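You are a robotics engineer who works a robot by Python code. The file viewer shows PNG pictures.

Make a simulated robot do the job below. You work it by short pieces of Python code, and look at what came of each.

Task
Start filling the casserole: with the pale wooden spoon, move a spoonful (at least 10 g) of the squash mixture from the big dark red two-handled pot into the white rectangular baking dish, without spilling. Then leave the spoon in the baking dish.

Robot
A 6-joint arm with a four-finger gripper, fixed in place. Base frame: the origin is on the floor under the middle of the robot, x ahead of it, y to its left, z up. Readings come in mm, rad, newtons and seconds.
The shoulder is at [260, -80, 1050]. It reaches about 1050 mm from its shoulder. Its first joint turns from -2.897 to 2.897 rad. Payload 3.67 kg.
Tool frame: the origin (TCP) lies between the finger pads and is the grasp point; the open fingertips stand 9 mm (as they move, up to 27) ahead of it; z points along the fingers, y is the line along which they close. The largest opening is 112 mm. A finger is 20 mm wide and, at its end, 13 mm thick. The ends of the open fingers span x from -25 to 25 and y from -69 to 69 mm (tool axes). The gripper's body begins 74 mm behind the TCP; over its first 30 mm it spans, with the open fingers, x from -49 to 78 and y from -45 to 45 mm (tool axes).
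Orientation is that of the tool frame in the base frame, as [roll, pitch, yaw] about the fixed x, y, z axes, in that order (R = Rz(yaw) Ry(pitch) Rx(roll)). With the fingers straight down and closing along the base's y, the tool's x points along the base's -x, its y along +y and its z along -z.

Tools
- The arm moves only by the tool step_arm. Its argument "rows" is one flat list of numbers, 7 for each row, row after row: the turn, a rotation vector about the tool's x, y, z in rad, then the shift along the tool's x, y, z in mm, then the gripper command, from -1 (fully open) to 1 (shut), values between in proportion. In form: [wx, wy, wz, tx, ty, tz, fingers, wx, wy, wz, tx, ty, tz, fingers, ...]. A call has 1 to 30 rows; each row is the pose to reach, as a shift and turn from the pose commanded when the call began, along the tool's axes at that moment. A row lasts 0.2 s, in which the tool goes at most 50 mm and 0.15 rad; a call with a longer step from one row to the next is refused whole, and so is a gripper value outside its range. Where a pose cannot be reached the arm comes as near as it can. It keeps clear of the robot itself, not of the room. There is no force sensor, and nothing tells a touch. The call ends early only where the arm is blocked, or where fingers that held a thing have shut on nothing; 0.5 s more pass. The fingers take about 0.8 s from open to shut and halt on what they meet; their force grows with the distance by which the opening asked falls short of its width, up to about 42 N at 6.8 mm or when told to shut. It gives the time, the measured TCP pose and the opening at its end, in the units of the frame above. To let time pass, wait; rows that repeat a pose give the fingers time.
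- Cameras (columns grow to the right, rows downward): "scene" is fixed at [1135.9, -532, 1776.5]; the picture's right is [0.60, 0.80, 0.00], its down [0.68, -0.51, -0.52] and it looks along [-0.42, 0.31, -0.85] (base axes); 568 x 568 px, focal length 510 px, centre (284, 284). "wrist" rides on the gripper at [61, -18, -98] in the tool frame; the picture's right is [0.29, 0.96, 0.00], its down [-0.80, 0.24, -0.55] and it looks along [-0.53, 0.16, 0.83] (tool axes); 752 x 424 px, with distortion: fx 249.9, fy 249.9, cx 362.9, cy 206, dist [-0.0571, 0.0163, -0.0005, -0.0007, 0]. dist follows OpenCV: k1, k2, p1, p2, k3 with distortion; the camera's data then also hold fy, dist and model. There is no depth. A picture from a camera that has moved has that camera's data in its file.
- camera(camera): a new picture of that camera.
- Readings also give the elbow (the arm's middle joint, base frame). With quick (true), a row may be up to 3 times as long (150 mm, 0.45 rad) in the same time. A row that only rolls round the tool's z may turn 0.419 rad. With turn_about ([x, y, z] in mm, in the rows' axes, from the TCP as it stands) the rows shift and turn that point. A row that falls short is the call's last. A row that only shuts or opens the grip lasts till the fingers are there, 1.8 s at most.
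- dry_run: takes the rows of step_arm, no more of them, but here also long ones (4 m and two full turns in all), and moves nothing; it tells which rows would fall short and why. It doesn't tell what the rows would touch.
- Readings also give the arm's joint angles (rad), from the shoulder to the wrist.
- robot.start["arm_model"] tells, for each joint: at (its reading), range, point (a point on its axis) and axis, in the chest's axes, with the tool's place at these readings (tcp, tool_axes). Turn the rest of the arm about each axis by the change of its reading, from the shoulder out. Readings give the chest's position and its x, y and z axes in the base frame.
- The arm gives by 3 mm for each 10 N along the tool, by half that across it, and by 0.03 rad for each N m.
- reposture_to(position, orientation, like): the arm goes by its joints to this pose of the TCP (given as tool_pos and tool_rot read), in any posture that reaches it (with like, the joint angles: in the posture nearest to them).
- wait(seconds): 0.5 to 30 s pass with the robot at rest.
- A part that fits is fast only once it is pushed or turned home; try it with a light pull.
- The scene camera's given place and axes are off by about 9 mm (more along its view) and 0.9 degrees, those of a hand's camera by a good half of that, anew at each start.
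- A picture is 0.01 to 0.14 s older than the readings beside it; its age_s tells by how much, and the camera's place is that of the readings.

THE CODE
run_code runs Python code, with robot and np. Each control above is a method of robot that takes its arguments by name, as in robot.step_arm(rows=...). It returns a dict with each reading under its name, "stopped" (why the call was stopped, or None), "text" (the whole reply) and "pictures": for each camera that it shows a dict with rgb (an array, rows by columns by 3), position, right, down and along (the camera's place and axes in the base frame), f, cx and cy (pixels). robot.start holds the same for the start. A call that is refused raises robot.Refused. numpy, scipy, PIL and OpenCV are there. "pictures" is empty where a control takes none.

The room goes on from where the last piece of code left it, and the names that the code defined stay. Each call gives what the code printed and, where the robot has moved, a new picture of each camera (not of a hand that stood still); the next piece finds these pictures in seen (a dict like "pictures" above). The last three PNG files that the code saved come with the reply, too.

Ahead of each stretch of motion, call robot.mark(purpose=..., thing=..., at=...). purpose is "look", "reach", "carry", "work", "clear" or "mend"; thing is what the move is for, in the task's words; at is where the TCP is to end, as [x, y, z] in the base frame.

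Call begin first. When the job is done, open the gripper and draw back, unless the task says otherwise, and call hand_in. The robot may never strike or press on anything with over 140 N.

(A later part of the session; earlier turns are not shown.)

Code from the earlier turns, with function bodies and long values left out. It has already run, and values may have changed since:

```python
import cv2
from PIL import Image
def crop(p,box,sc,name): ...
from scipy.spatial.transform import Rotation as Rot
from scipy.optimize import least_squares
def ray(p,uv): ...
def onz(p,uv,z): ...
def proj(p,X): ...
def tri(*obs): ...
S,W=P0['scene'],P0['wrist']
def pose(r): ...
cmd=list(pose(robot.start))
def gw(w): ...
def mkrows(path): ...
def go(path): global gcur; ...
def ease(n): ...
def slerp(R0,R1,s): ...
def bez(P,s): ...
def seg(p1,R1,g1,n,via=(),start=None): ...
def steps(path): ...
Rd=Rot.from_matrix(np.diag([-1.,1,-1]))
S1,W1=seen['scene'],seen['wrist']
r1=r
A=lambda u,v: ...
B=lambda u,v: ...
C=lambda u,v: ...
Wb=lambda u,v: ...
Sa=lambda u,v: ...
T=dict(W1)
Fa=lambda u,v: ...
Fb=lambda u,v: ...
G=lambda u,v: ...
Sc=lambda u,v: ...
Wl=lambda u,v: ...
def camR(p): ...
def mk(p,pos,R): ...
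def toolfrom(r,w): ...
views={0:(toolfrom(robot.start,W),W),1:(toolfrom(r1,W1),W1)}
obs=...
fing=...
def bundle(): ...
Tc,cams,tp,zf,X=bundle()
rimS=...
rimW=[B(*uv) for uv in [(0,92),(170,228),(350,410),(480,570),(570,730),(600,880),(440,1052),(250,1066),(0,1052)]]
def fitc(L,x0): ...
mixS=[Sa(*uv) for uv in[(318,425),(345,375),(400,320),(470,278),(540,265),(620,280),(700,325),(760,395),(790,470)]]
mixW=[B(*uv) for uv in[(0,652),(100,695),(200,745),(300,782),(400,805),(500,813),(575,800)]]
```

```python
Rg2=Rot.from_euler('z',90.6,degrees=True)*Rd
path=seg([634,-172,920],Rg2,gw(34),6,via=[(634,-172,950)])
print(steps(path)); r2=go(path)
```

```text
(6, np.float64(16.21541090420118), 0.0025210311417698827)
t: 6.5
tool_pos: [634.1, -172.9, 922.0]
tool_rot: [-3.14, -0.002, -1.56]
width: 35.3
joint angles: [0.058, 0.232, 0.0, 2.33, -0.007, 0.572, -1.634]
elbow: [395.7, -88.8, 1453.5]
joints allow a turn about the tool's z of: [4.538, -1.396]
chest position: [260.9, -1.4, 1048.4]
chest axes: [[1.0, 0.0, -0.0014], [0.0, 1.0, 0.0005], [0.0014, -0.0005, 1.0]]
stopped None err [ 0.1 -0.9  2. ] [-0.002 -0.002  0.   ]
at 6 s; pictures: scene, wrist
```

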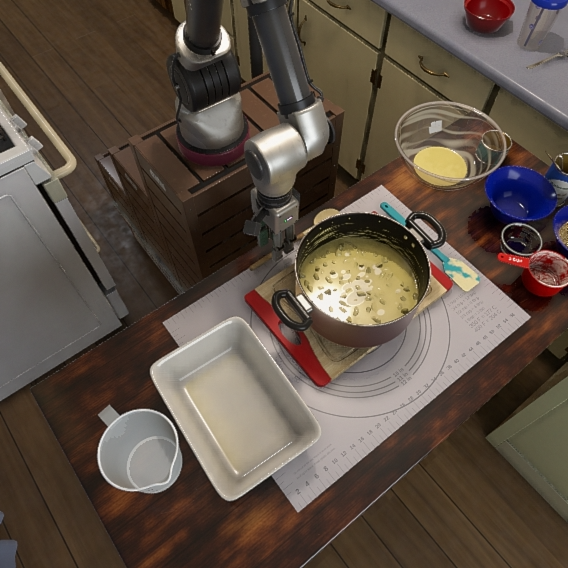

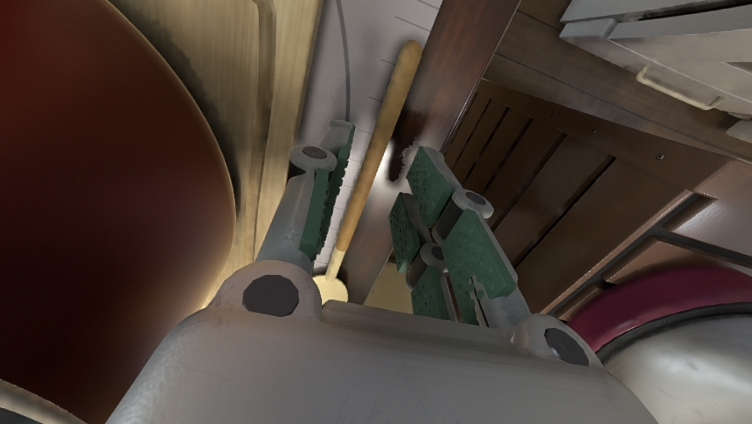

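```python
S2,W2=seen['scene'],seen['wrist']
views[2]=(toolfrom(r2,W2),W2); print(views[2][0][0])
crop(W2,(270,0,520,310),4,'a.png')
crop(W1,(330,0,450,130),8,'b.png')
```

```text
[ 634.965 -173.409  923.124]
at 6 s; pictures: a.png, b.png
```

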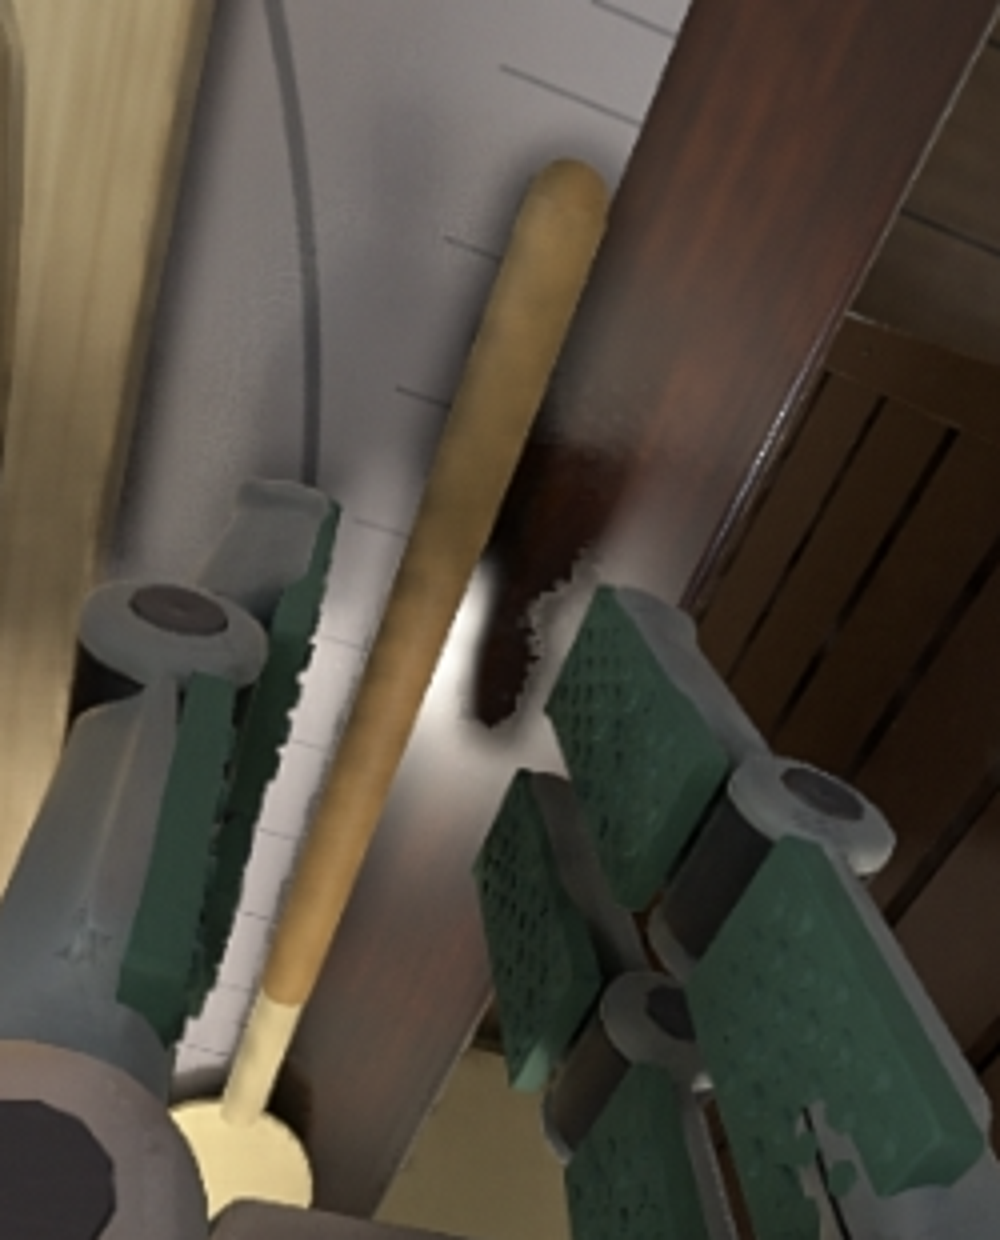

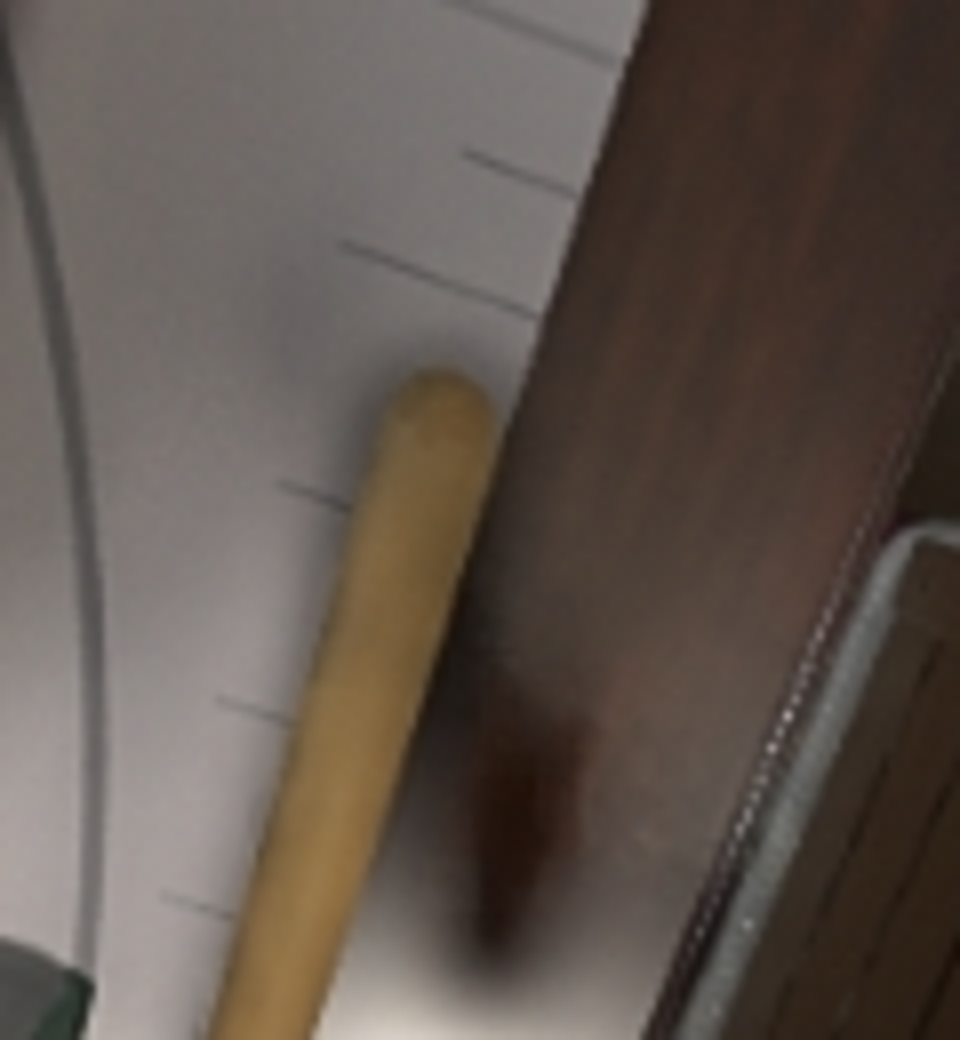

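```python
A2=lambda u,v:(270+u/4-.5,v/4-.5); B2=lambda u,v:(330+u/8-.5,v/8-.5)
for i,(a,b) in enumerate([((500,66),(339,242)),((444,238),(277,483)),((397,388),(216,698)),((355,520),(160,893)),((641,124),(541,318)),((674,36),(582,197))]):
    obs['matt%d'%i]=[(2,A2(*a)),(1,B2(*b))]
obs['paint'].append((2,A2(283,1003)));obs['end'].append((2,A2(574,164)));obs['neck'].append((2,A2(242,1120)))
fing+=[(2,'W',24.5,-17.6,'b',A2(339,508)),(2,'W',24.5,17.6,'b',A2(599,587)),(2,'W',5.5,17.6,'b',A2(545,708)),(2,'W',-5.5,17.6,'b',A2(519,770)),(2,'W',-24.5,17.6,'b',A2(474,868))]
Tc,cams,tp,zf,X=bundle(); print(tp[2][0])
for uv in [(518,215),(600,232),(410,535),(482,555),(265,985),(303,1000)]: print('spoon',onz(cams[2],A2(*uv),X['mat1'][2]+6.5))
```

```text
rms 0.4042019496065725 1.9191679277013438 [ 0.031 -5.758 -2.024  0.006 -0.007 -0.002 -1.742  0.52  -4.79  -0.009 -0.005 -0.011] {'a': np.float64(25.667126377931417), 'b': np.float64(26.613462526980094), 'o': np.float64(8.721763980240159)}
mat1 [632.357 136.666 871.115] [1.691 2.041 2.298]
hole [689.158  95.137 880.175] [1.708 1.936 2.726]
mat2 [ 628.175 -448.062  871.046] [1.719 1.821 2.31 ]
paint [635.594 -99.34  882.616] [0.762 1.256 1.947]
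end [ 637.026 -241.296  880.619] [0.827 0.699 3.467]
tip [632.294   1.53  880.933] [1.104 1.671 2.226]
neck [634.867 -61.098 880.576] [0.817 1.46  1.972]
riv1 [841.932  -6.371 989.394] [1.42  1.757 1.58 ]
riv2 [820.245  -4.723 989.359] [1.342 1.787 1.567]
m1 [ 843.534 -142.057  929.974] [1.557 1.185 1.687]
m2 [878.519 -66.177 930.165] [1.618 1.535 1.775]
m3 [ 793.943 -121.894  929.881] [1.354 1.312 1.798]
matt0 [ 648.569 -248.656  871.121] [0.715 0.774 2.349]
matt1 [ 648.675 -228.695  871.109] [0.703 0.705 2.352]
matt2 [ 648.813 -208.815  871.117] [0.696 0.739 2.351]
matt3 [ 649.064 -188.88   871.127] [0.696 0.854 2.348]
matt4 [ 629.334 -248.521  871.122] [0.8   0.777 2.346]
matt5 [ 629.288 -258.132  871.093] [0.806 0.846 2.343]
[ 634.411 -173.208  922.738]
spoon [ 641.163 -234.23   877.615]
spoon [ 630.562 -235.717  877.615]
spoon [ 640.977 -191.117  877.615]
spoon [ 629.829 -191.555  877.615]
spoon [639.445 -97.919 877.615]
spoon [631.27  -96.371 877.615]
at 6 s; pictures: none, as the robot has not moved
```

```python
pg=[635,-172,897.8]
path=seg(pg,Rg2,gw(34),4)+[(pg,Rg2,1.0)]
r3=go(path)
S3,W3=r3['pictures']['scene'],r3['pictures']['wrist']
crop(W3,(270,0,520,310),4,'a.png')
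```

```text
t: 8.5
tool_pos: [636.4, -171.8, 900.9]
tool_rot: [-3.141, -0.002, -1.56]
width: 10.9
joint angles: [0.058, 0.284, 0.0, 2.34, -0.007, 0.513, -1.635]
elbow: [415.4, -90.0, 1445.5]
joints allow a turn about the tool's z of: [4.538, -1.396]
chest position: [260.9, -1.5, 1048.4]
chest axes: [[1.0, 0.0, -0.0015], [0.0, 1.0, 0.0005], [0.0015, -0.0005, 1.0]]
stopped None err [1.4 0.2 3.1] [-0.002 -0.001  0.   ]
Traceback (most recent call last):
  File "code13", line 5, in <module>
    S3,W3=r3['pictures']['scene'],r3['pictures']['wrist']
          ~~~~~~~~~~~~~~^^^^^^^^^
KeyError: 'scene'
at 9 s; pictures: scene, wrist
```

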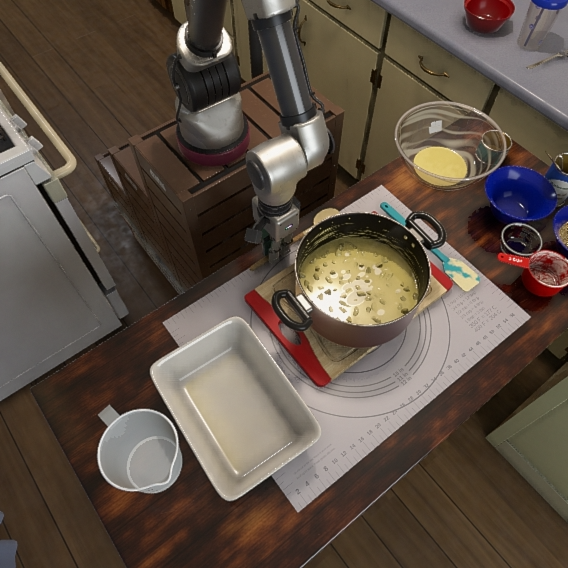

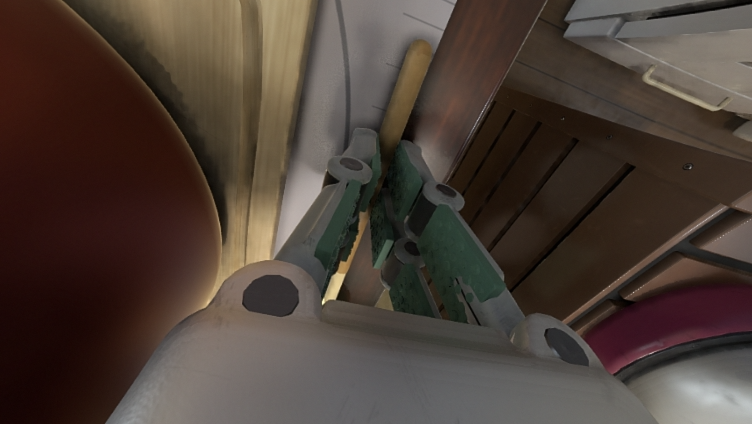

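```python
S3,W3=seen['scene'],seen['wrist']
views[3]=(toolfrom(r3,W3),W3); print(views[3][0][0])
crop(W3,(320,0,470,200),6,'a.png')
crop(S3,(235,195,355,285),8,'b.png')
```

```text
[ 636.411 -173.13   901.171]
at 9 s; pictures: a.png, b.png
```

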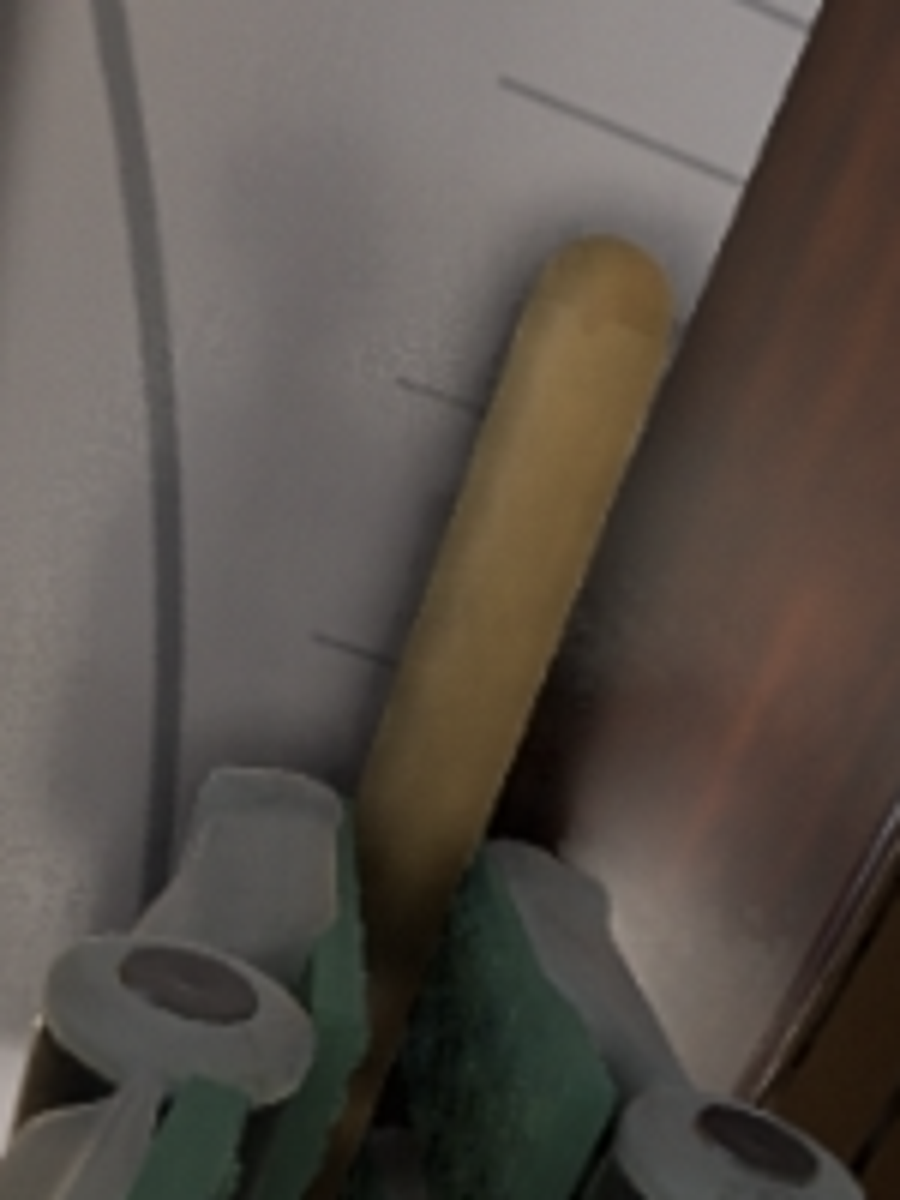

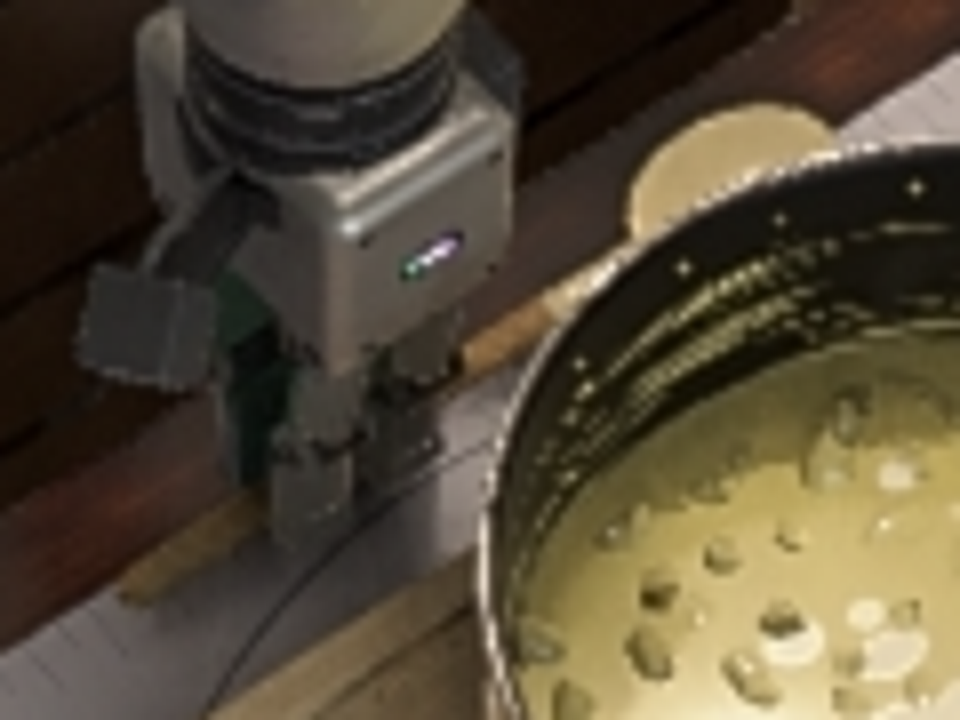

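```python
A3=lambda u,v:(320+u/6-.5,v/6-.5)
for i,uv in {0:(499,77),1:(397,379),2:(312,636),4:(741,182),5:(808,28)}.items(): obs['matt%d'%i].append((3,A3(*uv)))
Tc,cams,tp,zf,X=bundle(); print(tp[3][0])
p3,R3=tp[3]
for n in('end','paint','neck','tip'): print(n,R3.inv().apply(X[n]-p3))
# bowl rim fit from two wrist views
Cb=lambda u,v:(300+u/14-.5,215+v/14-.5)
b1=[Cb(*u) for u in[(340,232),(250,258),(170,320),(130,400),(110,640),(160,740),(250,805),(360,824),(470,795),(570,715),(632,610),(646,500),(620,380),(550,285)]]
b0=[Wb(*u) for u in[(440,196),(480,191),(520,203),(548,228),(553,255),(535,276),(495,281),(455,270),(428,248)]]
def fb(q):
    c=q[:3];Rb=Rot.from_euler('xy',q[3:5]);n=Rb.apply([0,0,1]);r=[]
    for cam,L in((cams[1],b1),(cams[0],b0)):
        for uv in L:
            o,d=ray(cam,uv);P=Rb.inv().apply(o+d*((c-o)@n)/(d@n)-c);r.append((np.hypot(P[0]/q[5],P[1]/q[6])-1)*27)
    return r
s_=least_squares(fb,[633,-30,881,0,0,23,32]);print(s_.x,np.std(s_.fun),np.sqrt(np.diag(np.linalg.inv(s_.jac.T@s_.jac)))*.4)
crop(W,(280,165,350,210),14,'a.png')
```

```text
rms 0.391995513233728 1.9133286722297598 [ 0.056 -5.74  -2.013  0.006 -0.007 -0.002 -1.625  0.475 -4.629 -0.009 -0.005 -0.011] {'a': np.float64(25.664379809340375), 'b': np.float64(26.609018649861557), 'o': np.float64(8.722586619122772)}
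mat1 [632.476 136.712 871.105] [1.677 1.968 2.108]
hole [689.287  95.179 880.191] [1.693 1.897 2.638]
mat2 [ 628.366 -448.117  871.04 ] [1.679 1.787 2.127]
paint [635.753 -99.322 882.63 ] [0.707 1.23  1.84 ]
end [ 637.186 -241.277  880.585] [0.762 0.601 3.428]
tip [632.44    1.563 880.951] [1.072 1.648 2.128]
neck [635.025 -61.071 880.591] [0.768 1.436 1.863]
riv1 [842.083  -6.342 989.469] [1.383 1.727 1.511]
riv2 [820.393  -4.695 989.429] [1.307 1.759 1.501]
m1 [ 843.703 -142.03   930.012] [1.51  1.142 1.641]
m2 [878.688 -66.143 930.229] [1.572 1.497 1.708]
m3 [ 794.103 -121.868  929.913] [1.311 1.277 1.753]
matt0 [ 648.694 -248.688  871.125] [0.6   0.645 2.163]
matt1 [ 648.889 -228.691  871.094] [0.584 0.574 2.167]
matt2 [ 649.041 -208.763  871.104] [0.574 0.635 2.163]
matt3 [ 649.228 -188.856  871.117] [0.622 0.781 2.163]
matt4 [ 629.565 -248.472  871.094] [0.705 0.647 2.156]
matt5 [ 629.38  -258.083  871.093] [0.714 0.725 2.148]
[ 636.084 -173.162  901.178]
end [68.044 -0.35  20.85 ]
paint [-73.909  -0.422  18.27 ]
neck [-112.173   -0.094   20.164]
tip [-174.829    1.828   19.566]
[635.575 -30.997 880.058   0.042   0.005  23.025  32.853] 0.6326172370746305 [0.111 0.203 0.206 0.01  0.011 0.142 0.276]
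at 9 s; pictures: a.png
```

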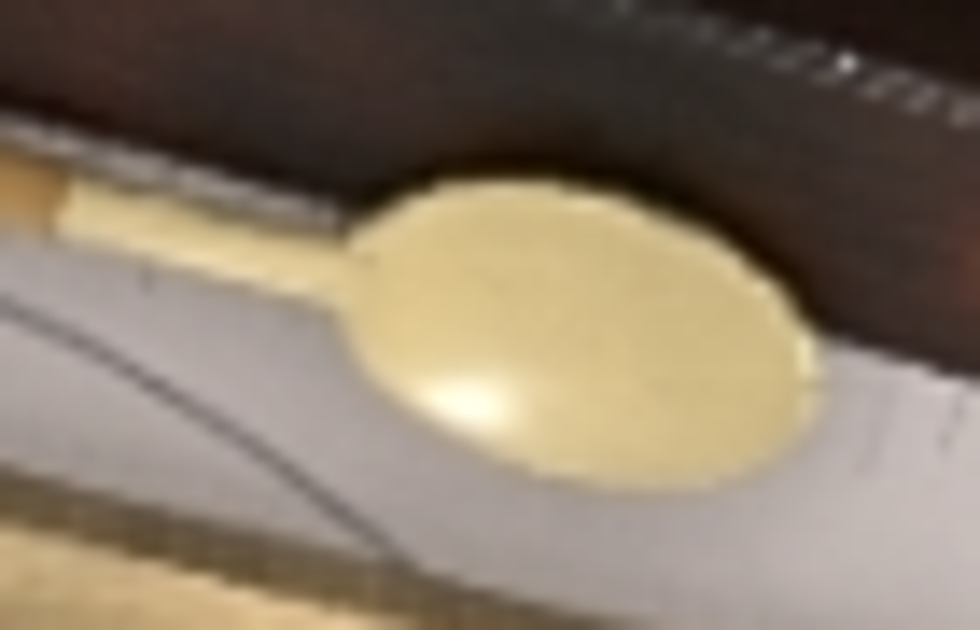

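```python
am=robot.start['arm_model']; CP=np.array(robot.start['chest position']); CA=np.array(robot.start['chest axes']).T
def fk(q):
    R=Rot.identity();t=np.zeros(3);pts=[]
    for i in range(7):
        p=np.array(am['point'][i]);a=np.array(am['axis'][i]);pts.append(CP+CA@(R.apply(p)+t))
        Ri=Rot.from_rotvec(a*(q[i]-am['at'][i])); t=R.apply(p-Ri.apply(p))+t; R=R*Ri
    return CP+CA@(R.apply(am['tcp'])+t),Rot.from_matrix(CA)*R*Rot.from_matrix(np.array(am['tool_axes']).T),pts
def ik(p,R,q0):
    def f(q):
        a,b,_=fk(q);return np.r_[a-p,300*(b*R.inv()).as_rotvec(),q[2]]
    return least_squares(f,q0).x
TIP=np.array([-175,0,20.]);BC=np.array([-142,0,21.]);END=np.array([68,0,23.5])
def RS(psi,th,ph=0): return Rot.from_euler('ZYX',[psi,th,ph],degrees=True)*Rd
sp=[]
for a in np.linspace(0,2*np.pi,24,endpoint=False):
    for k in(1,.9,.7,.4,0): sp.append(BC+[33*k*np.cos(a),23*k*np.sin(a),10*np.sqrt(1-k*k)])
for x in np.linspace(-110,68,60):
    for a in np.linspace(0,2*np.pi,8,endpoint=False): sp.append([x,5.5*np.cos(a),23.5+6*np.sin(a)])
sp=np.array(sp)
fg=np.array([[x,y,z] for x in np.linspace(-25,25,6) for y in(-22,0,22) for z in np.linspace(-74,27,12)])
body=np.array([[x,y,z] for x in np.linspace(-49,80,14) for y in np.linspace(-48,48,9) for z in np.linspace(-170,-74,9)])
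PC=np.array([823,-119.5])
def potclear(P):
    r=np.hypot(*(P[:,:2]-PC).T);z=P[:,2]
    a=np.array([110.,888]);b=np.array([120.,1005]);Q=np.c_[r,z]-a;t=np.clip(Q@(b-a)/((b-a)@(b-a)),0,1)
    return (np.linalg.norm(Q-t[:,None]*(b-a),axis=1)-2).min()
def check(path,q):
    for p,R,g in path:
        q=ik(p,R,q);P=R.apply(sp)+p
        print(np.round(p),np.round(p+R.apply(TIP)),np.round((R*Rd.inv()).as_euler('ZYX',degrees=True)),'pot %.0f %.0f minz %.0f'%(potclear(P),potclear(R.apply(np.r_[fg,body])+p),P[:,2].min()),np.round(q[[0,1,3,4,5,6]],2))
    return q
PSI=20;U=np.array([np.cos(np.radians(PSI)),np.sin(np.radians(PSI))])
def tippose(r,z,th):
    R=RS(PSI,th);return (np.r_[PC+U*r,z]-R.apply(TIP),R,1.0)
pe=tippose(18,965,35)
n=18;path1=[]
for s in ease(n):
    p=bez([cmd[0],cmd[0]+[0,0,170],(650,-168,1110),pe[0]+[-20,-5,25],pe[0]],s)
    sm=lambda a,b:(lambda t:t*t*(3-2*t))(np.clip((s-a)/(b-a),0,1))
    path1.append((p,RS(90.6+(PSI-90.6)*np.clip((s-.18)/.82,0,1),35*np.clip((s-.45)/.55,0,1)**1.5),1.0))
print(steps(path1));q=check(path1,r3['joint angles'])
from scipy.interpolate import PchipInterpolator as Pch
key=np.array([[0,18,965,35],[3,36,928,37],[6,62,905,35],[9,90,902,31],[10,96,906,29.5],[12,99,928,23.5],[14,101,975,12],[16,100,1022,2],[18,98,1045,-1]])
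f_=Pch(key[:,0],key[:,1:]);path2=[tippose(*f_(t)) for t in range(1,19)]
print();q=check(path2,q)
```

```text
(18, np.float64(28.935683678922867), 0.1442772736514128)
[ 635. -172.  904.] [633.   3. 884.] [91.  0.  0.] pot 71 19 minz 873 [ 0.06  0.28  2.33  0.    0.53 -1.64]
[ 635. -172.  920.] [633.   3. 900.] [91.  0.  0.] pot 70 18 minz 889 [ 0.06  0.25  2.32  0.    0.57 -1.64]
[ 636. -172.  944.] [634.   3. 924.] [91.  0.  0.] pot 67 22 minz 913 [ 0.06  0.2   2.3   0.    0.64 -1.64]
[ 637. -172.  972.] [635.   3. 952.] [91.  0.  0.] pot 64 43 minz 941 [ 0.06  0.15  2.27  0.    0.73 -1.64]
[ 639. -171. 1001.] [639.   4. 981.] [90.  0.  0.] pot 59 43 minz 970 [ 0.06  0.1   2.23  0.    0.81 -1.62]
[ 642. -171. 1028.] [ 661.    3. 1008.] [84.  0.  0.] pot 42 37 minz 997 [ 0.05  0.07  2.18  0.    0.89 -1.52]
[ 647. -170. 1051.] [ 686.    1. 1031.] [77.  0.  0.] pot 33 36 minz 1020 [ 0.05  0.05  2.13  0.    0.96 -1.4 ]
[ 653. -169. 1070.] [ 712.   -4. 1050.] [70.  0.  0.] pot 37 43 minz 1039 [ 0.05  0.04  2.09  0.    1.01 -1.27]
[ 661. -168. 1084.] [ 740.  -12. 1061.] [63.  1.  0.] pot 44 52 minz 1050 [ 0.04  0.05  2.05 -0.02  1.06 -1.13]
[ 670. -166. 1092.] [ 767.  -23. 1059.] [56.  4. -0.] pot 45 57 minz 1051 [ 0.01  0.07  2.   -0.07  1.11 -0.95]
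[ 679. -165. 1096.] [ 791.  -37. 1051.] [49.  8.  0.] pot 46 59 minz 1044 [-0.02  0.11  1.95 -0.12  1.18 -0.78]
[ 688. -163. 1097.] [ 811.  -52. 1037.] [42. 13. -0.] pot 50 58 minz 1031 [-0.05  0.17  1.89 -0.16  1.26 -0.63]
[ 697. -162. 1095.] [ 825.  -68. 1020.] [36. 19.  0.] pot 49 55 minz 1016 [-0.06  0.24  1.83 -0.18  1.36 -0.51]
[ 704. -161. 1092.] [ 835.  -83. 1004.] [31. 24.  0.] pot 46 50 minz 1000 [-0.07  0.31  1.76 -0.18  1.45 -0.41]
[ 709. -160. 1088.] [839. -96. 988.] [26. 28.  0.] pot 42 46 minz 985 [-0.07  0.37  1.7  -0.18  1.53 -0.34]
[ 713. -159. 1085.] [ 840. -105.  976.] [23. 32.  0.] pot 38 42 minz 973 [-0.07  0.42  1.65 -0.17  1.6  -0.29]
[ 715. -159. 1083.] [ 840. -111.  968.] [21. 34. -0.] pot 36 40 minz 965 [-0.06  0.45  1.62 -0.17  1.65 -0.26]
[ 716. -158. 1082.] [ 840. -113.  965.] [20. 35.  0.] pot 35 39 minz 963 [-0.06  0.47  1.6  -0.16  1.66 -0.25]

[ 723. -156. 1070.] [ 845. -112.  951.] [20. 36.  0.] pot 29 31 minz 949 [-0.07  0.5   1.59 -0.16  1.67 -0.24]
[ 730. -153. 1059.] [ 850. -110.  939.] [20. 37.  0.] pot 25 26 minz 936 [-0.07  0.53  1.57 -0.16  1.66 -0.24]
[ 737. -151. 1049.] [ 857. -107.  928.] [20. 37.  0.] pot 21 22 minz 926 [-0.08  0.56  1.55 -0.16  1.66 -0.23]
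[ 744. -148. 1039.] [ 864. -104.  918.] [20. 37.  0.] pot 17 18 minz 916 [-0.08  0.58  1.54 -0.16  1.64 -0.23]
[ 750. -146. 1028.] [ 873. -101.  910.] [20. 36.  0.] pot 13 14 minz 907 [-0.08  0.6   1.53 -0.16  1.62 -0.23]
[ 757. -143. 1022.] [881. -98. 905.] [20. 35.  0.] pot 11 13 minz 903 [-0.08  0.61  1.52 -0.15  1.6  -0.22]
[ 764. -141. 1018.] [890. -95. 903.] [20. 34.  0.] pot 11 18 minz 901 [-0.09  0.62  1.51 -0.15  1.59 -0.22]
[ 771. -138. 1013.] [900. -92. 902.] [20. 32.  0.] pot 10 24 minz 900 [-0.09  0.63  1.5  -0.14  1.57 -0.22]
[ 776. -136. 1009.] [908. -89. 902.] [20. 31. -0.] pot 8 30 minz 899 [-0.09  0.63  1.5  -0.13  1.54 -0.22]
[ 779. -135. 1010.] [913. -87. 906.] [20. 29.  0.] pot 9 33 minz 903 [-0.09  0.62  1.5  -0.13  1.52 -0.22]
[ 777. -136. 1012.] [915. -86. 915.] [20. 27.  0.] pot 7 31 minz 911 [-0.08  0.59  1.53 -0.12  1.47 -0.23]
[ 773. -138. 1016.] [916. -86. 928.] [20. 24.  0.] pot 5 28 minz 924 [-0.07  0.55  1.58 -0.11  1.41 -0.24]
[ 767. -140. 1023.] [917. -85. 949.] [20. 18.  0.] pot 4 23 minz 945 [-0.06  0.48  1.65 -0.09  1.32 -0.25]
[ 761. -142. 1031.] [918. -85. 975.] [20. 12. -0.] pot 5 20 minz 969 [-0.04  0.4   1.73 -0.07  1.21 -0.27]
[ 756. -144. 1039.] [ 918.  -85. 1001.] [20.  6.  0.] pot 8 19 minz 993 [-0.03  0.34  1.79 -0.04  1.12 -0.3 ]
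[ 753. -145. 1048.] [ 917.  -85. 1022.] [20.  2. -0.] pot 13 22 minz 1012 [-0.02  0.29  1.83 -0.01  1.06 -0.33]
[ 752. -145. 1056.] [ 916.  -86. 1036.] [20. -0. -0.] pot 19 27 minz 1025 [-0.01  0.26  1.85  0.    1.04 -0.34]
[ 750. -146. 1062.] [ 915.  -86. 1045.] [20. -1.  0.] pot 25 31 minz 1031 [-0.01  0.24  1.85  0.01  1.03 -0.35]
at 9 s; pictures: none, as the robot has not moved
```

```python
d=robot.dry_run(rows=mkrows(path1))['text'];print(d)
assert 'every row' in d
robot.mark(purpose="carry",thing="pale wooden spoon to the pot",at=[float(x) for x in pe[0]])
r4=go(path1)
S4=robot.camera(camera='scene')['pictures']['scene'];W4=robot.camera(camera='wrist')['pictures']['wrist']
def overlay(pic,cam,P,box,sc,name):
    im=np.array(Image.fromarray(pic['rgb']).crop(box).resize(((box[2]-box[0])*sc,(box[3]-box[1])*sc),Image.BICUBIC))
    for u,v in proj(cam,P): cv2.circle(im,(int((u+.5-box[0])*sc),int((v+.5-box[1])*sc)),2,(255,0,255),-1)
    Image.fromarray(im).save(name)
def wcam(r,w):
    p,R=toolfrom(r,w);return mk(w,p+R.apply(Tc['position']),R*camR(Tc))
outl=np.r_[sp[:120:5],[END]]
rimP=np.array([[PC[0]+120.4*np.cos(a),PC[1]+120.4*np.sin(a),1006] for a in np.linspace(0,6.28,90)])
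p,R=toolfrom(r4,W4)
overlay(S4,cams['S'],np.r_[R.apply(outl)+p,rimP],(270,170,450,350),6,'a.png')
overlay(W4,wcam(r4,W4),np.r_[R.apply(outl)+p,rimP],(0,0,752,424),2,'b.png')
```

```text
every row is in reach
t: 12.4
tool_pos: [716.2, -156.8, 1084.7]
tool_rot: [-3.139, -0.608, -2.795]
width: 10.9
joint angles: [-0.065, 0.454, 0.0, 1.611, -0.162, 1.663, -0.248]
elbow: [479.0, -66.0, 1413.6]
joints allow a turn about the tool's z of: [3.142, -2.618]
chest position: [261.9, -0.7, 1049.3]
chest axes: [[1.0, 0.0, -0.0017], [0.0, 1.0, 0.0004], [0.0017, -0.0004, 1.0]]
stopped None err [0.212 1.649 2.941] [-0.001 -0.003 -0.001]
at 12 s; pictures: scene, wrist, a.png, b.png
```

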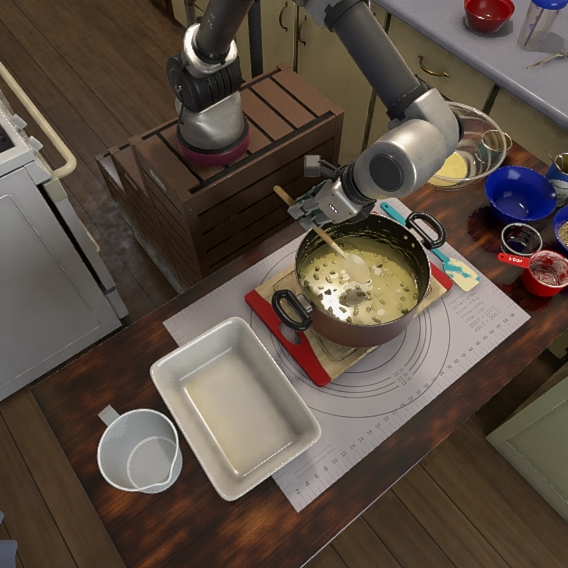

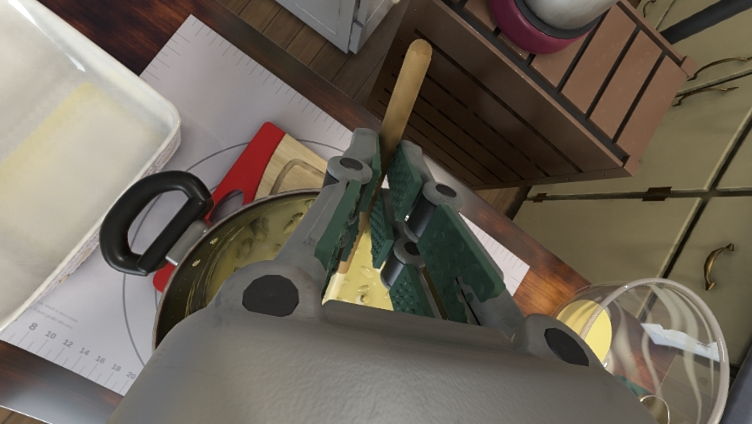

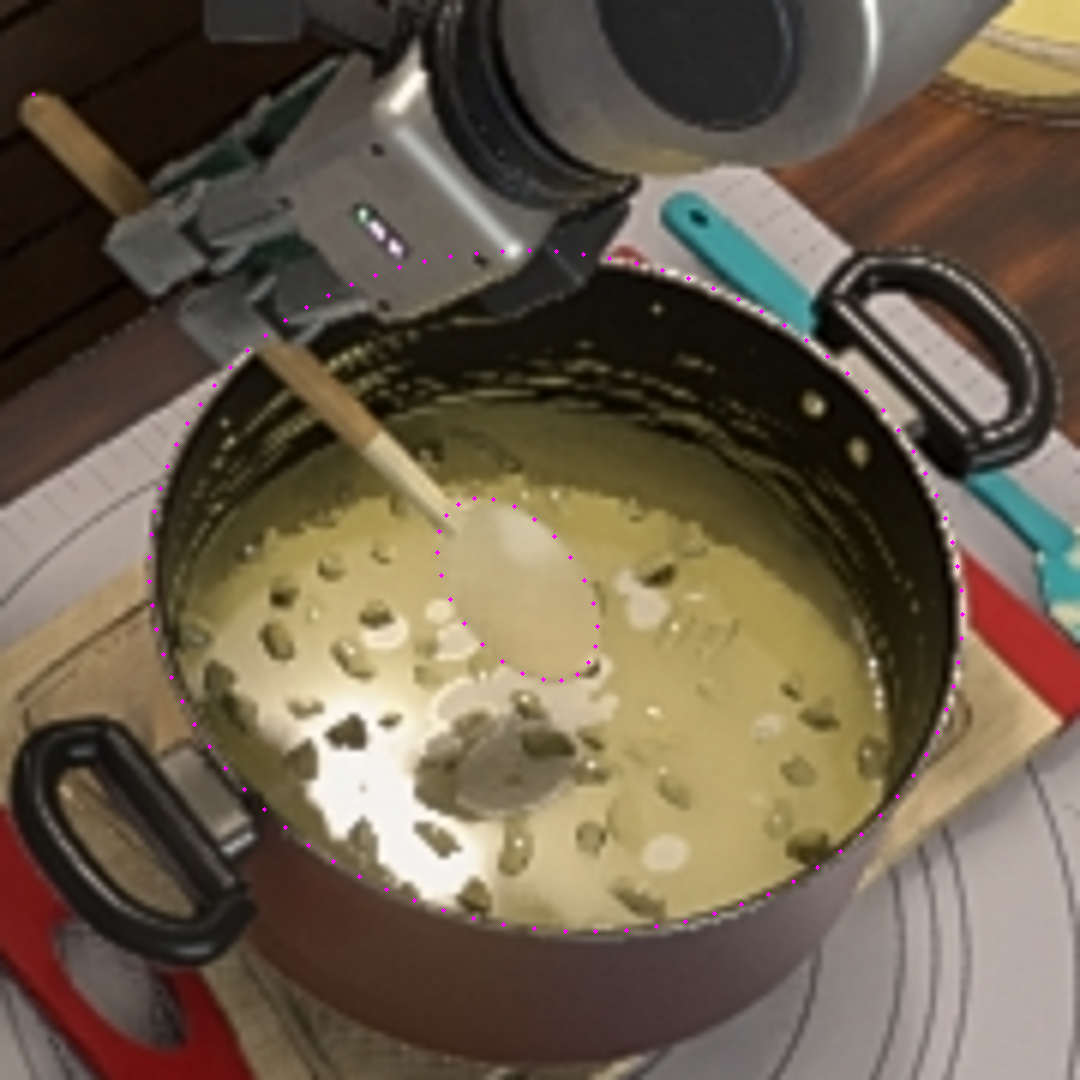

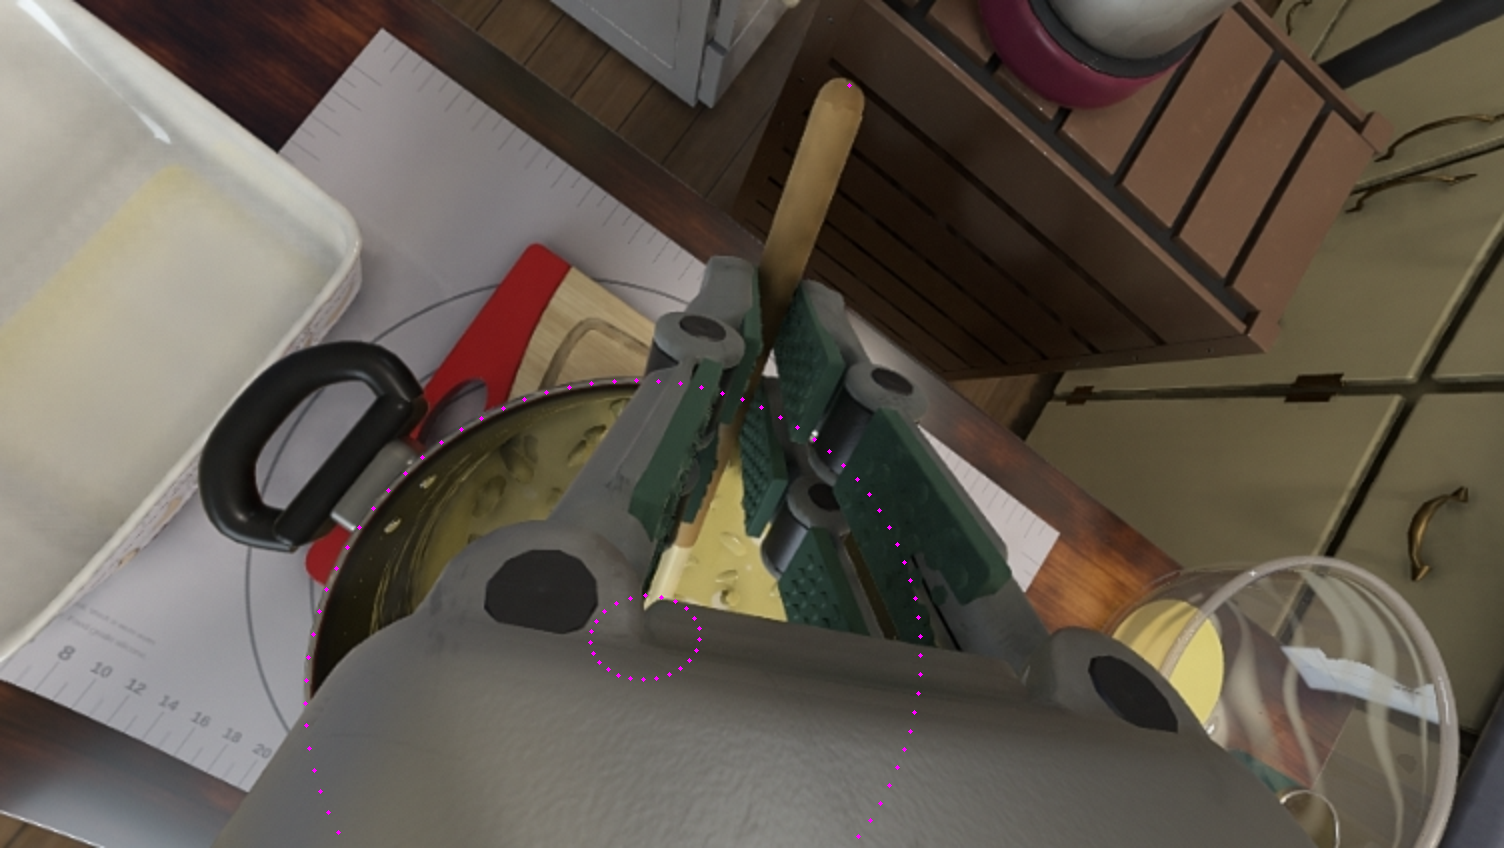

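```python
key=np.array([[0,18,965,35],[1,21,958,35.5],[4,42,921,37],[7,68,900,35],[10,88,897,31.8],[11,90,897,31.5]])
f_=Pch(key[:,0],key[:,1:]);path2=[tippose(*f_(t)) for t in range(1,12)]
q=check(path2,r4['joint angles'])
robot.mark(purpose="work",thing="scoop squash mixture with the spoon",at=[float(x) for x in path2[-1][0]])
r5=go(path2)
def snap(r,box=(270,170,450,350),sc=6,ov=True):
    Sx=robot.camera(camera='scene')['pictures']['scene'];Wx=robot.camera(camera='wrist')['pictures']['wrist']
    p,R=toolfrom(r,Wx);print('tip',p+R.apply(TIP),'end',p+R.apply(END))
    overlay(Sx,cams['S'],R.apply(outl if ov else outl[-1:])+p,box,sc,'a.png');return Sx,Wx
S5,W5=snap(r5)
overlay(W5,wcam(r5,W5),rimP,(0,0,752,424),2,'b.png')
```

```text
[ 720. -157. 1076.] [ 843. -112.  958.] [20. 35.  0.] pot 32 35 minz 956 [-0.07  0.48  1.59 -0.16  1.66 -0.25]
[ 726. -155. 1066.] [ 848. -110.  947.] [20. 36.  0.] pot 28 29 minz 944 [-0.07  0.51  1.58 -0.16  1.66 -0.24]
[ 734. -152. 1053.] [ 855. -108.  933.] [20. 37.  0.] pot 23 24 minz 930 [-0.08  0.55  1.56 -0.16  1.66 -0.24]
[ 742. -149. 1042.] [ 862. -105.  921.] [20. 37.  0.] pot 19 20 minz 919 [-0.08  0.58  1.54 -0.16  1.65 -0.23]
[ 750. -146. 1033.] [ 870. -102.  912.] [20. 37. -0.] pot 16 17 minz 910 [-0.08  0.6   1.52 -0.16  1.64 -0.23]
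[ 757. -144. 1023.] [879. -99. 904.] [20. 36.  0.] pot 12 14 minz 902 [-0.08  0.62  1.51 -0.15  1.62 -0.22]
[ 763. -141. 1017.] [887. -96. 900.] [20. 35.  0.] pot 10 16 minz 898 [-0.09  0.63  1.5  -0.15  1.6  -0.22]
[ 768. -139. 1013.] [894. -94. 898.] [20. 34.  0.] pot 9 21 minz 896 [-0.09  0.64  1.49 -0.15  1.59 -0.22]
[ 773. -138. 1009.] [901. -91. 897.] [20. 33.  0.] pot 8 26 minz 895 [-0.09  0.64  1.49 -0.14  1.56 -0.22]
[ 776. -137. 1006.] [906. -89. 897.] [20. 32.  0.] pot 6 29 minz 894 [-0.09  0.64  1.49 -0.14  1.55 -0.22]
[ 777. -136. 1005.] [908. -89. 897.] [20. 32.  0.] pot 6 30 minz 894 [-0.09  0.64  1.49 -0.14  1.54 -0.22]
t: 15.0
tool_pos: [777.5, -135.6, 1008.2]
tool_rot: [-3.141, -0.548, -2.794]
width: 10.9
joint angles: [-0.087, 0.632, 0.0, 1.496, -0.136, 1.546, -0.22]
elbow: [541.6, -55.6, 1370.5]
joints allow a turn about the tool's z of: [3.142, -2.793]
chest position: [261.8, -0.7, 1049.3]
chest axes: [[1.0, 0.0, -0.0016], [0.0, 1.0, 0.0004], [0.0016, -0.0004, 1.0]]
stopped None err [0.321 0.578 2.71 ] [ 0.    -0.002 -0.001]
tip [907.981 -90.206 900.072] end [ 711.354 -161.343 1023.922]
at 15 s; pictures: scene, wrist, a.png, b.png
```

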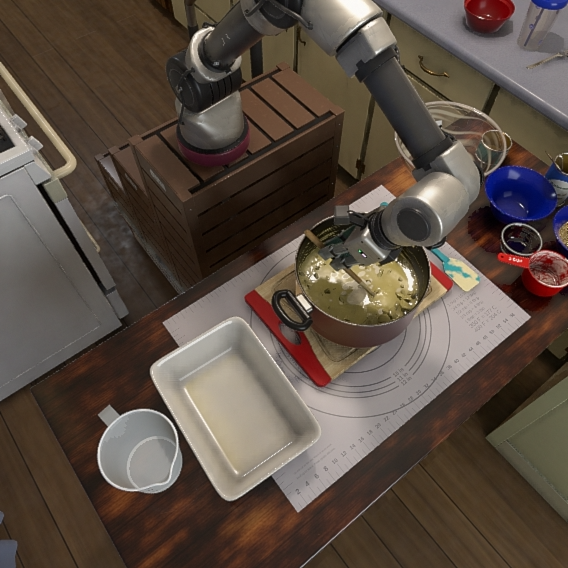

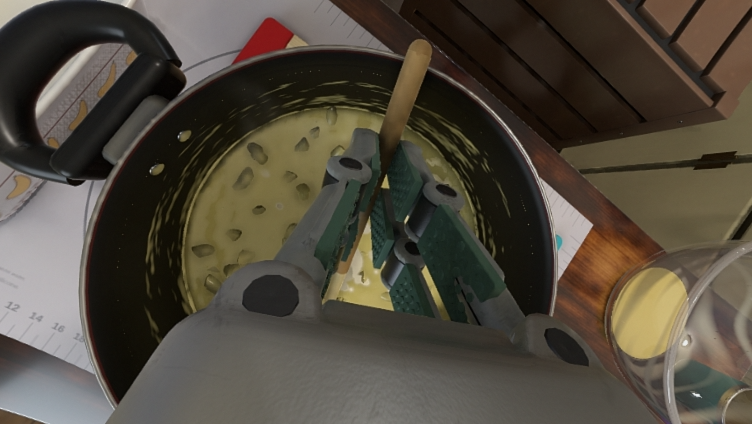

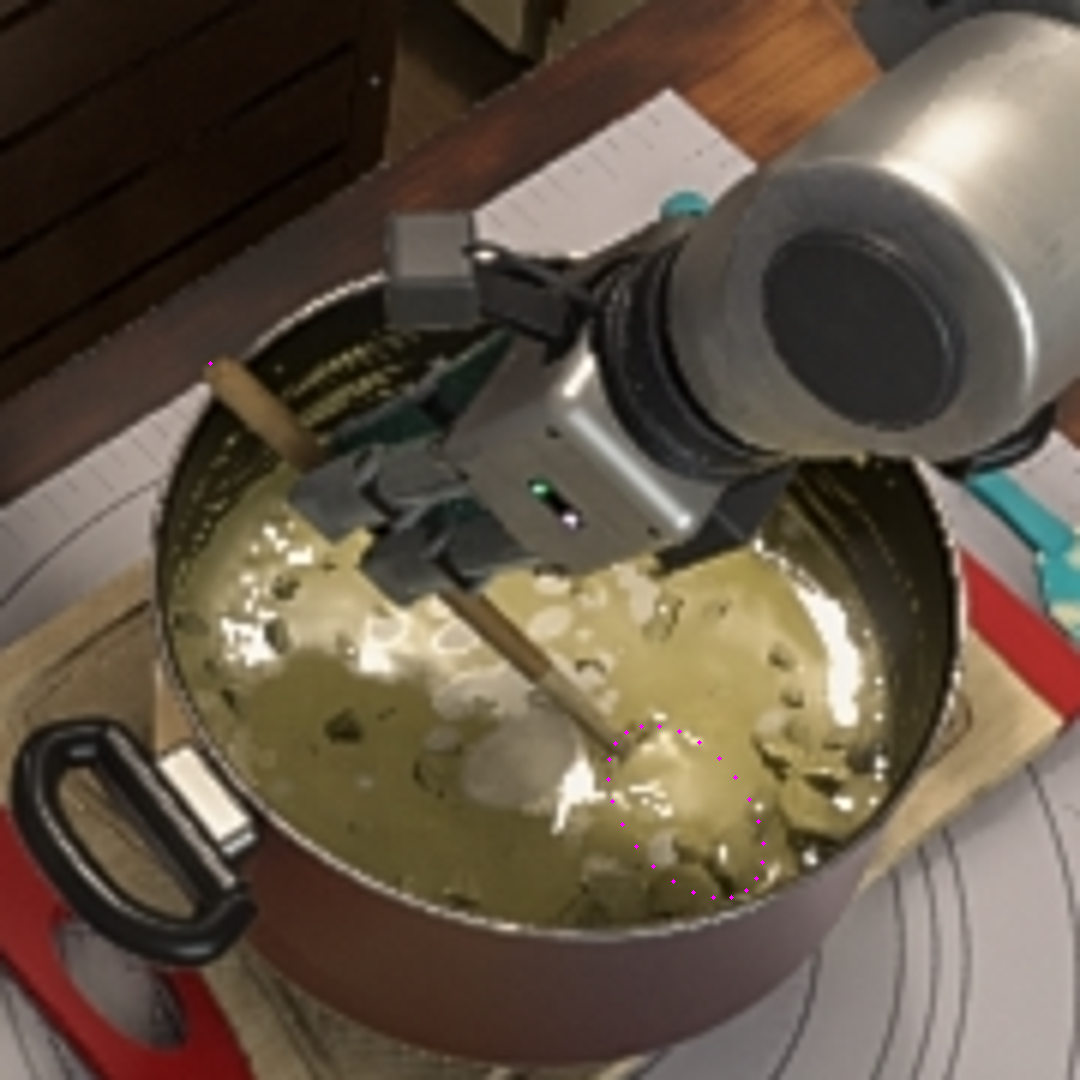

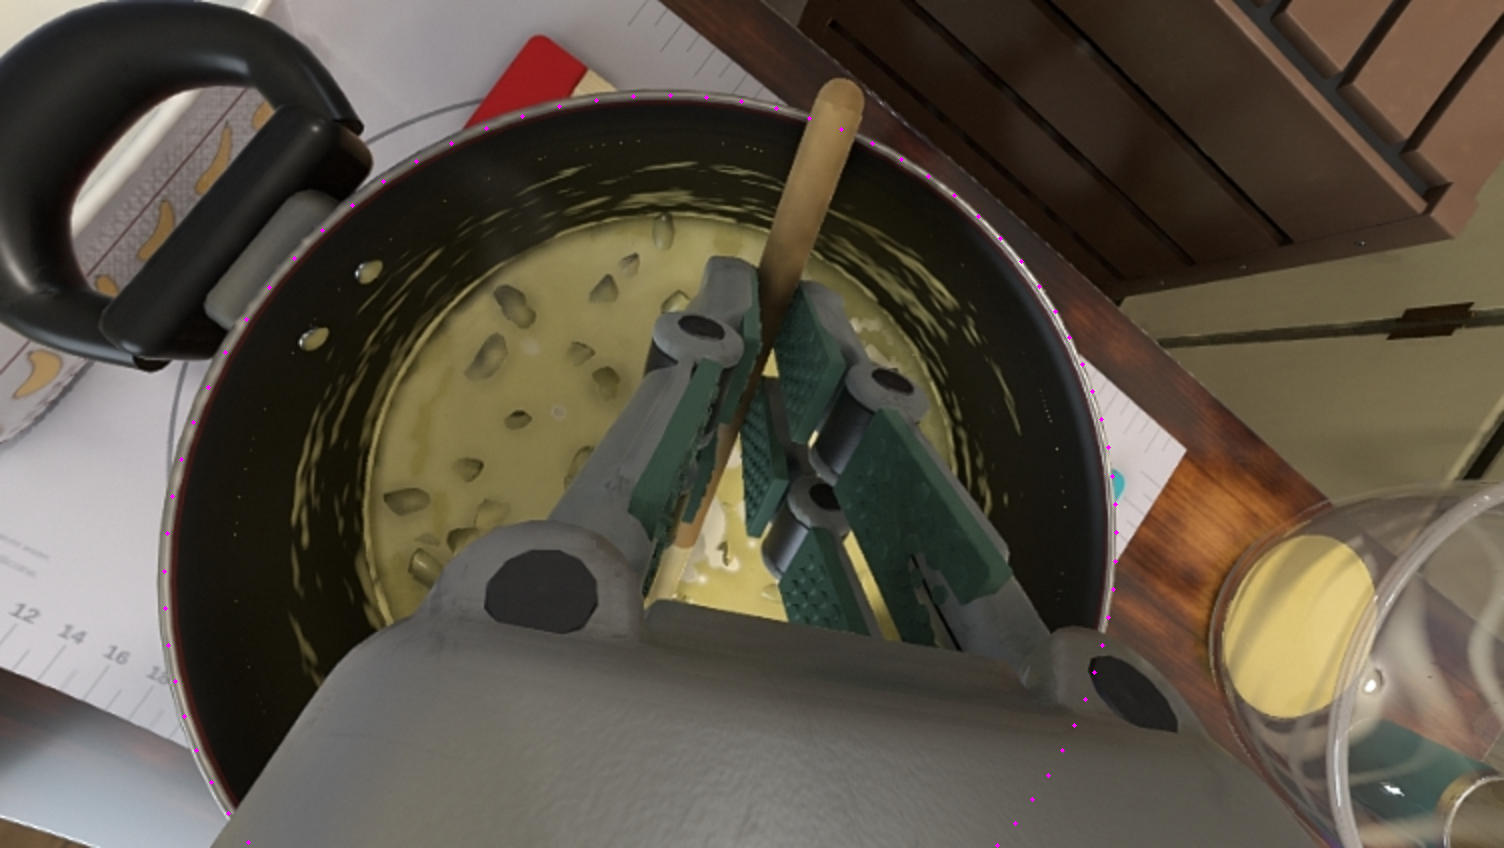

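```python
key=np.array([[0,90,897,31.5],[1,93,901,30.5],[3,98,924,24.2],[5,100,970,13.2],[7,98,1015,3.5],[9,92,1036,1.2],[10,90,1038,1]])
f_=Pch(key[:,0],key[:,1:]);path3=[tippose(*f_(t)) for t in range(1,11)]
q=check(path3,r5['joint angles'])
robot.mark(purpose="work",thing="lift the spoonful of squash mixture",at=[float(x) for x in path3[-1][0]])
r6=go(path3)
S6,W6=snap(r6,(320,215,450,345),8,False)
```

```text
[ 778. -136. 1007.] [910. -88. 901.] [20. 31.  0.] pot 7 31 minz 898 [-0.09  0.63  1.5  -0.13  1.53 -0.22]
[ 777. -136. 1010.] [913. -87. 910.] [20. 28.  0.] pot 6 30 minz 907 [-0.08  0.6   1.53 -0.12  1.49 -0.23]
[ 773. -138. 1014.] [915. -86. 924.] [20. 24.  0.] pot 4 27 minz 920 [-0.07  0.55  1.58 -0.11  1.42 -0.23]
[ 767. -140. 1021.] [916. -86. 945.] [20. 19.  0.] pot 3 23 minz 941 [-0.06  0.49  1.65 -0.09  1.33 -0.25]
[ 761. -142. 1029.] [917. -85. 970.] [20. 13.  0.] pot 5 20 minz 964 [-0.05  0.41  1.72 -0.07  1.23 -0.27]
[ 756. -144. 1037.] [916. -86. 995.] [20.  8. -0.] pot 7 18 minz 987 [-0.03  0.35  1.78 -0.05  1.14 -0.3 ]
[ 752. -145. 1046.] [ 915.  -86. 1015.] [20.  3.  0.] pot 12 20 minz 1006 [-0.02  0.3   1.82 -0.02  1.08 -0.32]
[ 749. -147. 1054.] [ 912.  -87. 1028.] [20.  2.  0.] pot 19 24 minz 1018 [-0.01  0.27  1.84 -0.01  1.07 -0.33]
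[ 745. -148. 1060.] [ 909.  -88. 1036.] [20.  1.  0.] pot 24 28 minz 1026 [-0.01  0.25  1.85 -0.01  1.06 -0.34]
[ 743. -148. 1061.] [ 908.  -89. 1038.] [20.  1.  0.] pot 25 28 minz 1028 [-0.01  0.25  1.85 -0.01  1.06 -0.34]
t: 17.3
tool_pos: [742.8, -148.5, 1065.5]
tool_rot: [3.141, -0.019, -2.791]
width: 10.9
joint angles: [-0.005, 0.237, 0.0, 1.848, -0.007, 1.072, -0.34]
elbow: [399.1, -77.2, 1451.8]
joints allow a turn about the tool's z of: [3.316, -2.618]
chest position: [261.7, -0.8, 1049.3]
chest axes: [[1.0, 0.0, -0.0015], [0.0, 1.0, 0.0005], [0.0015, -0.0005, 1.0]]
stopped None err [-0.679 -0.057  4.449] [0.    0.002 0.002]
tip [ 907.122  -89.796 1041.921] end [ 678.736 -172.859 1043.26 ]
at 17 s; pictures: scene, wrist, a.png
```

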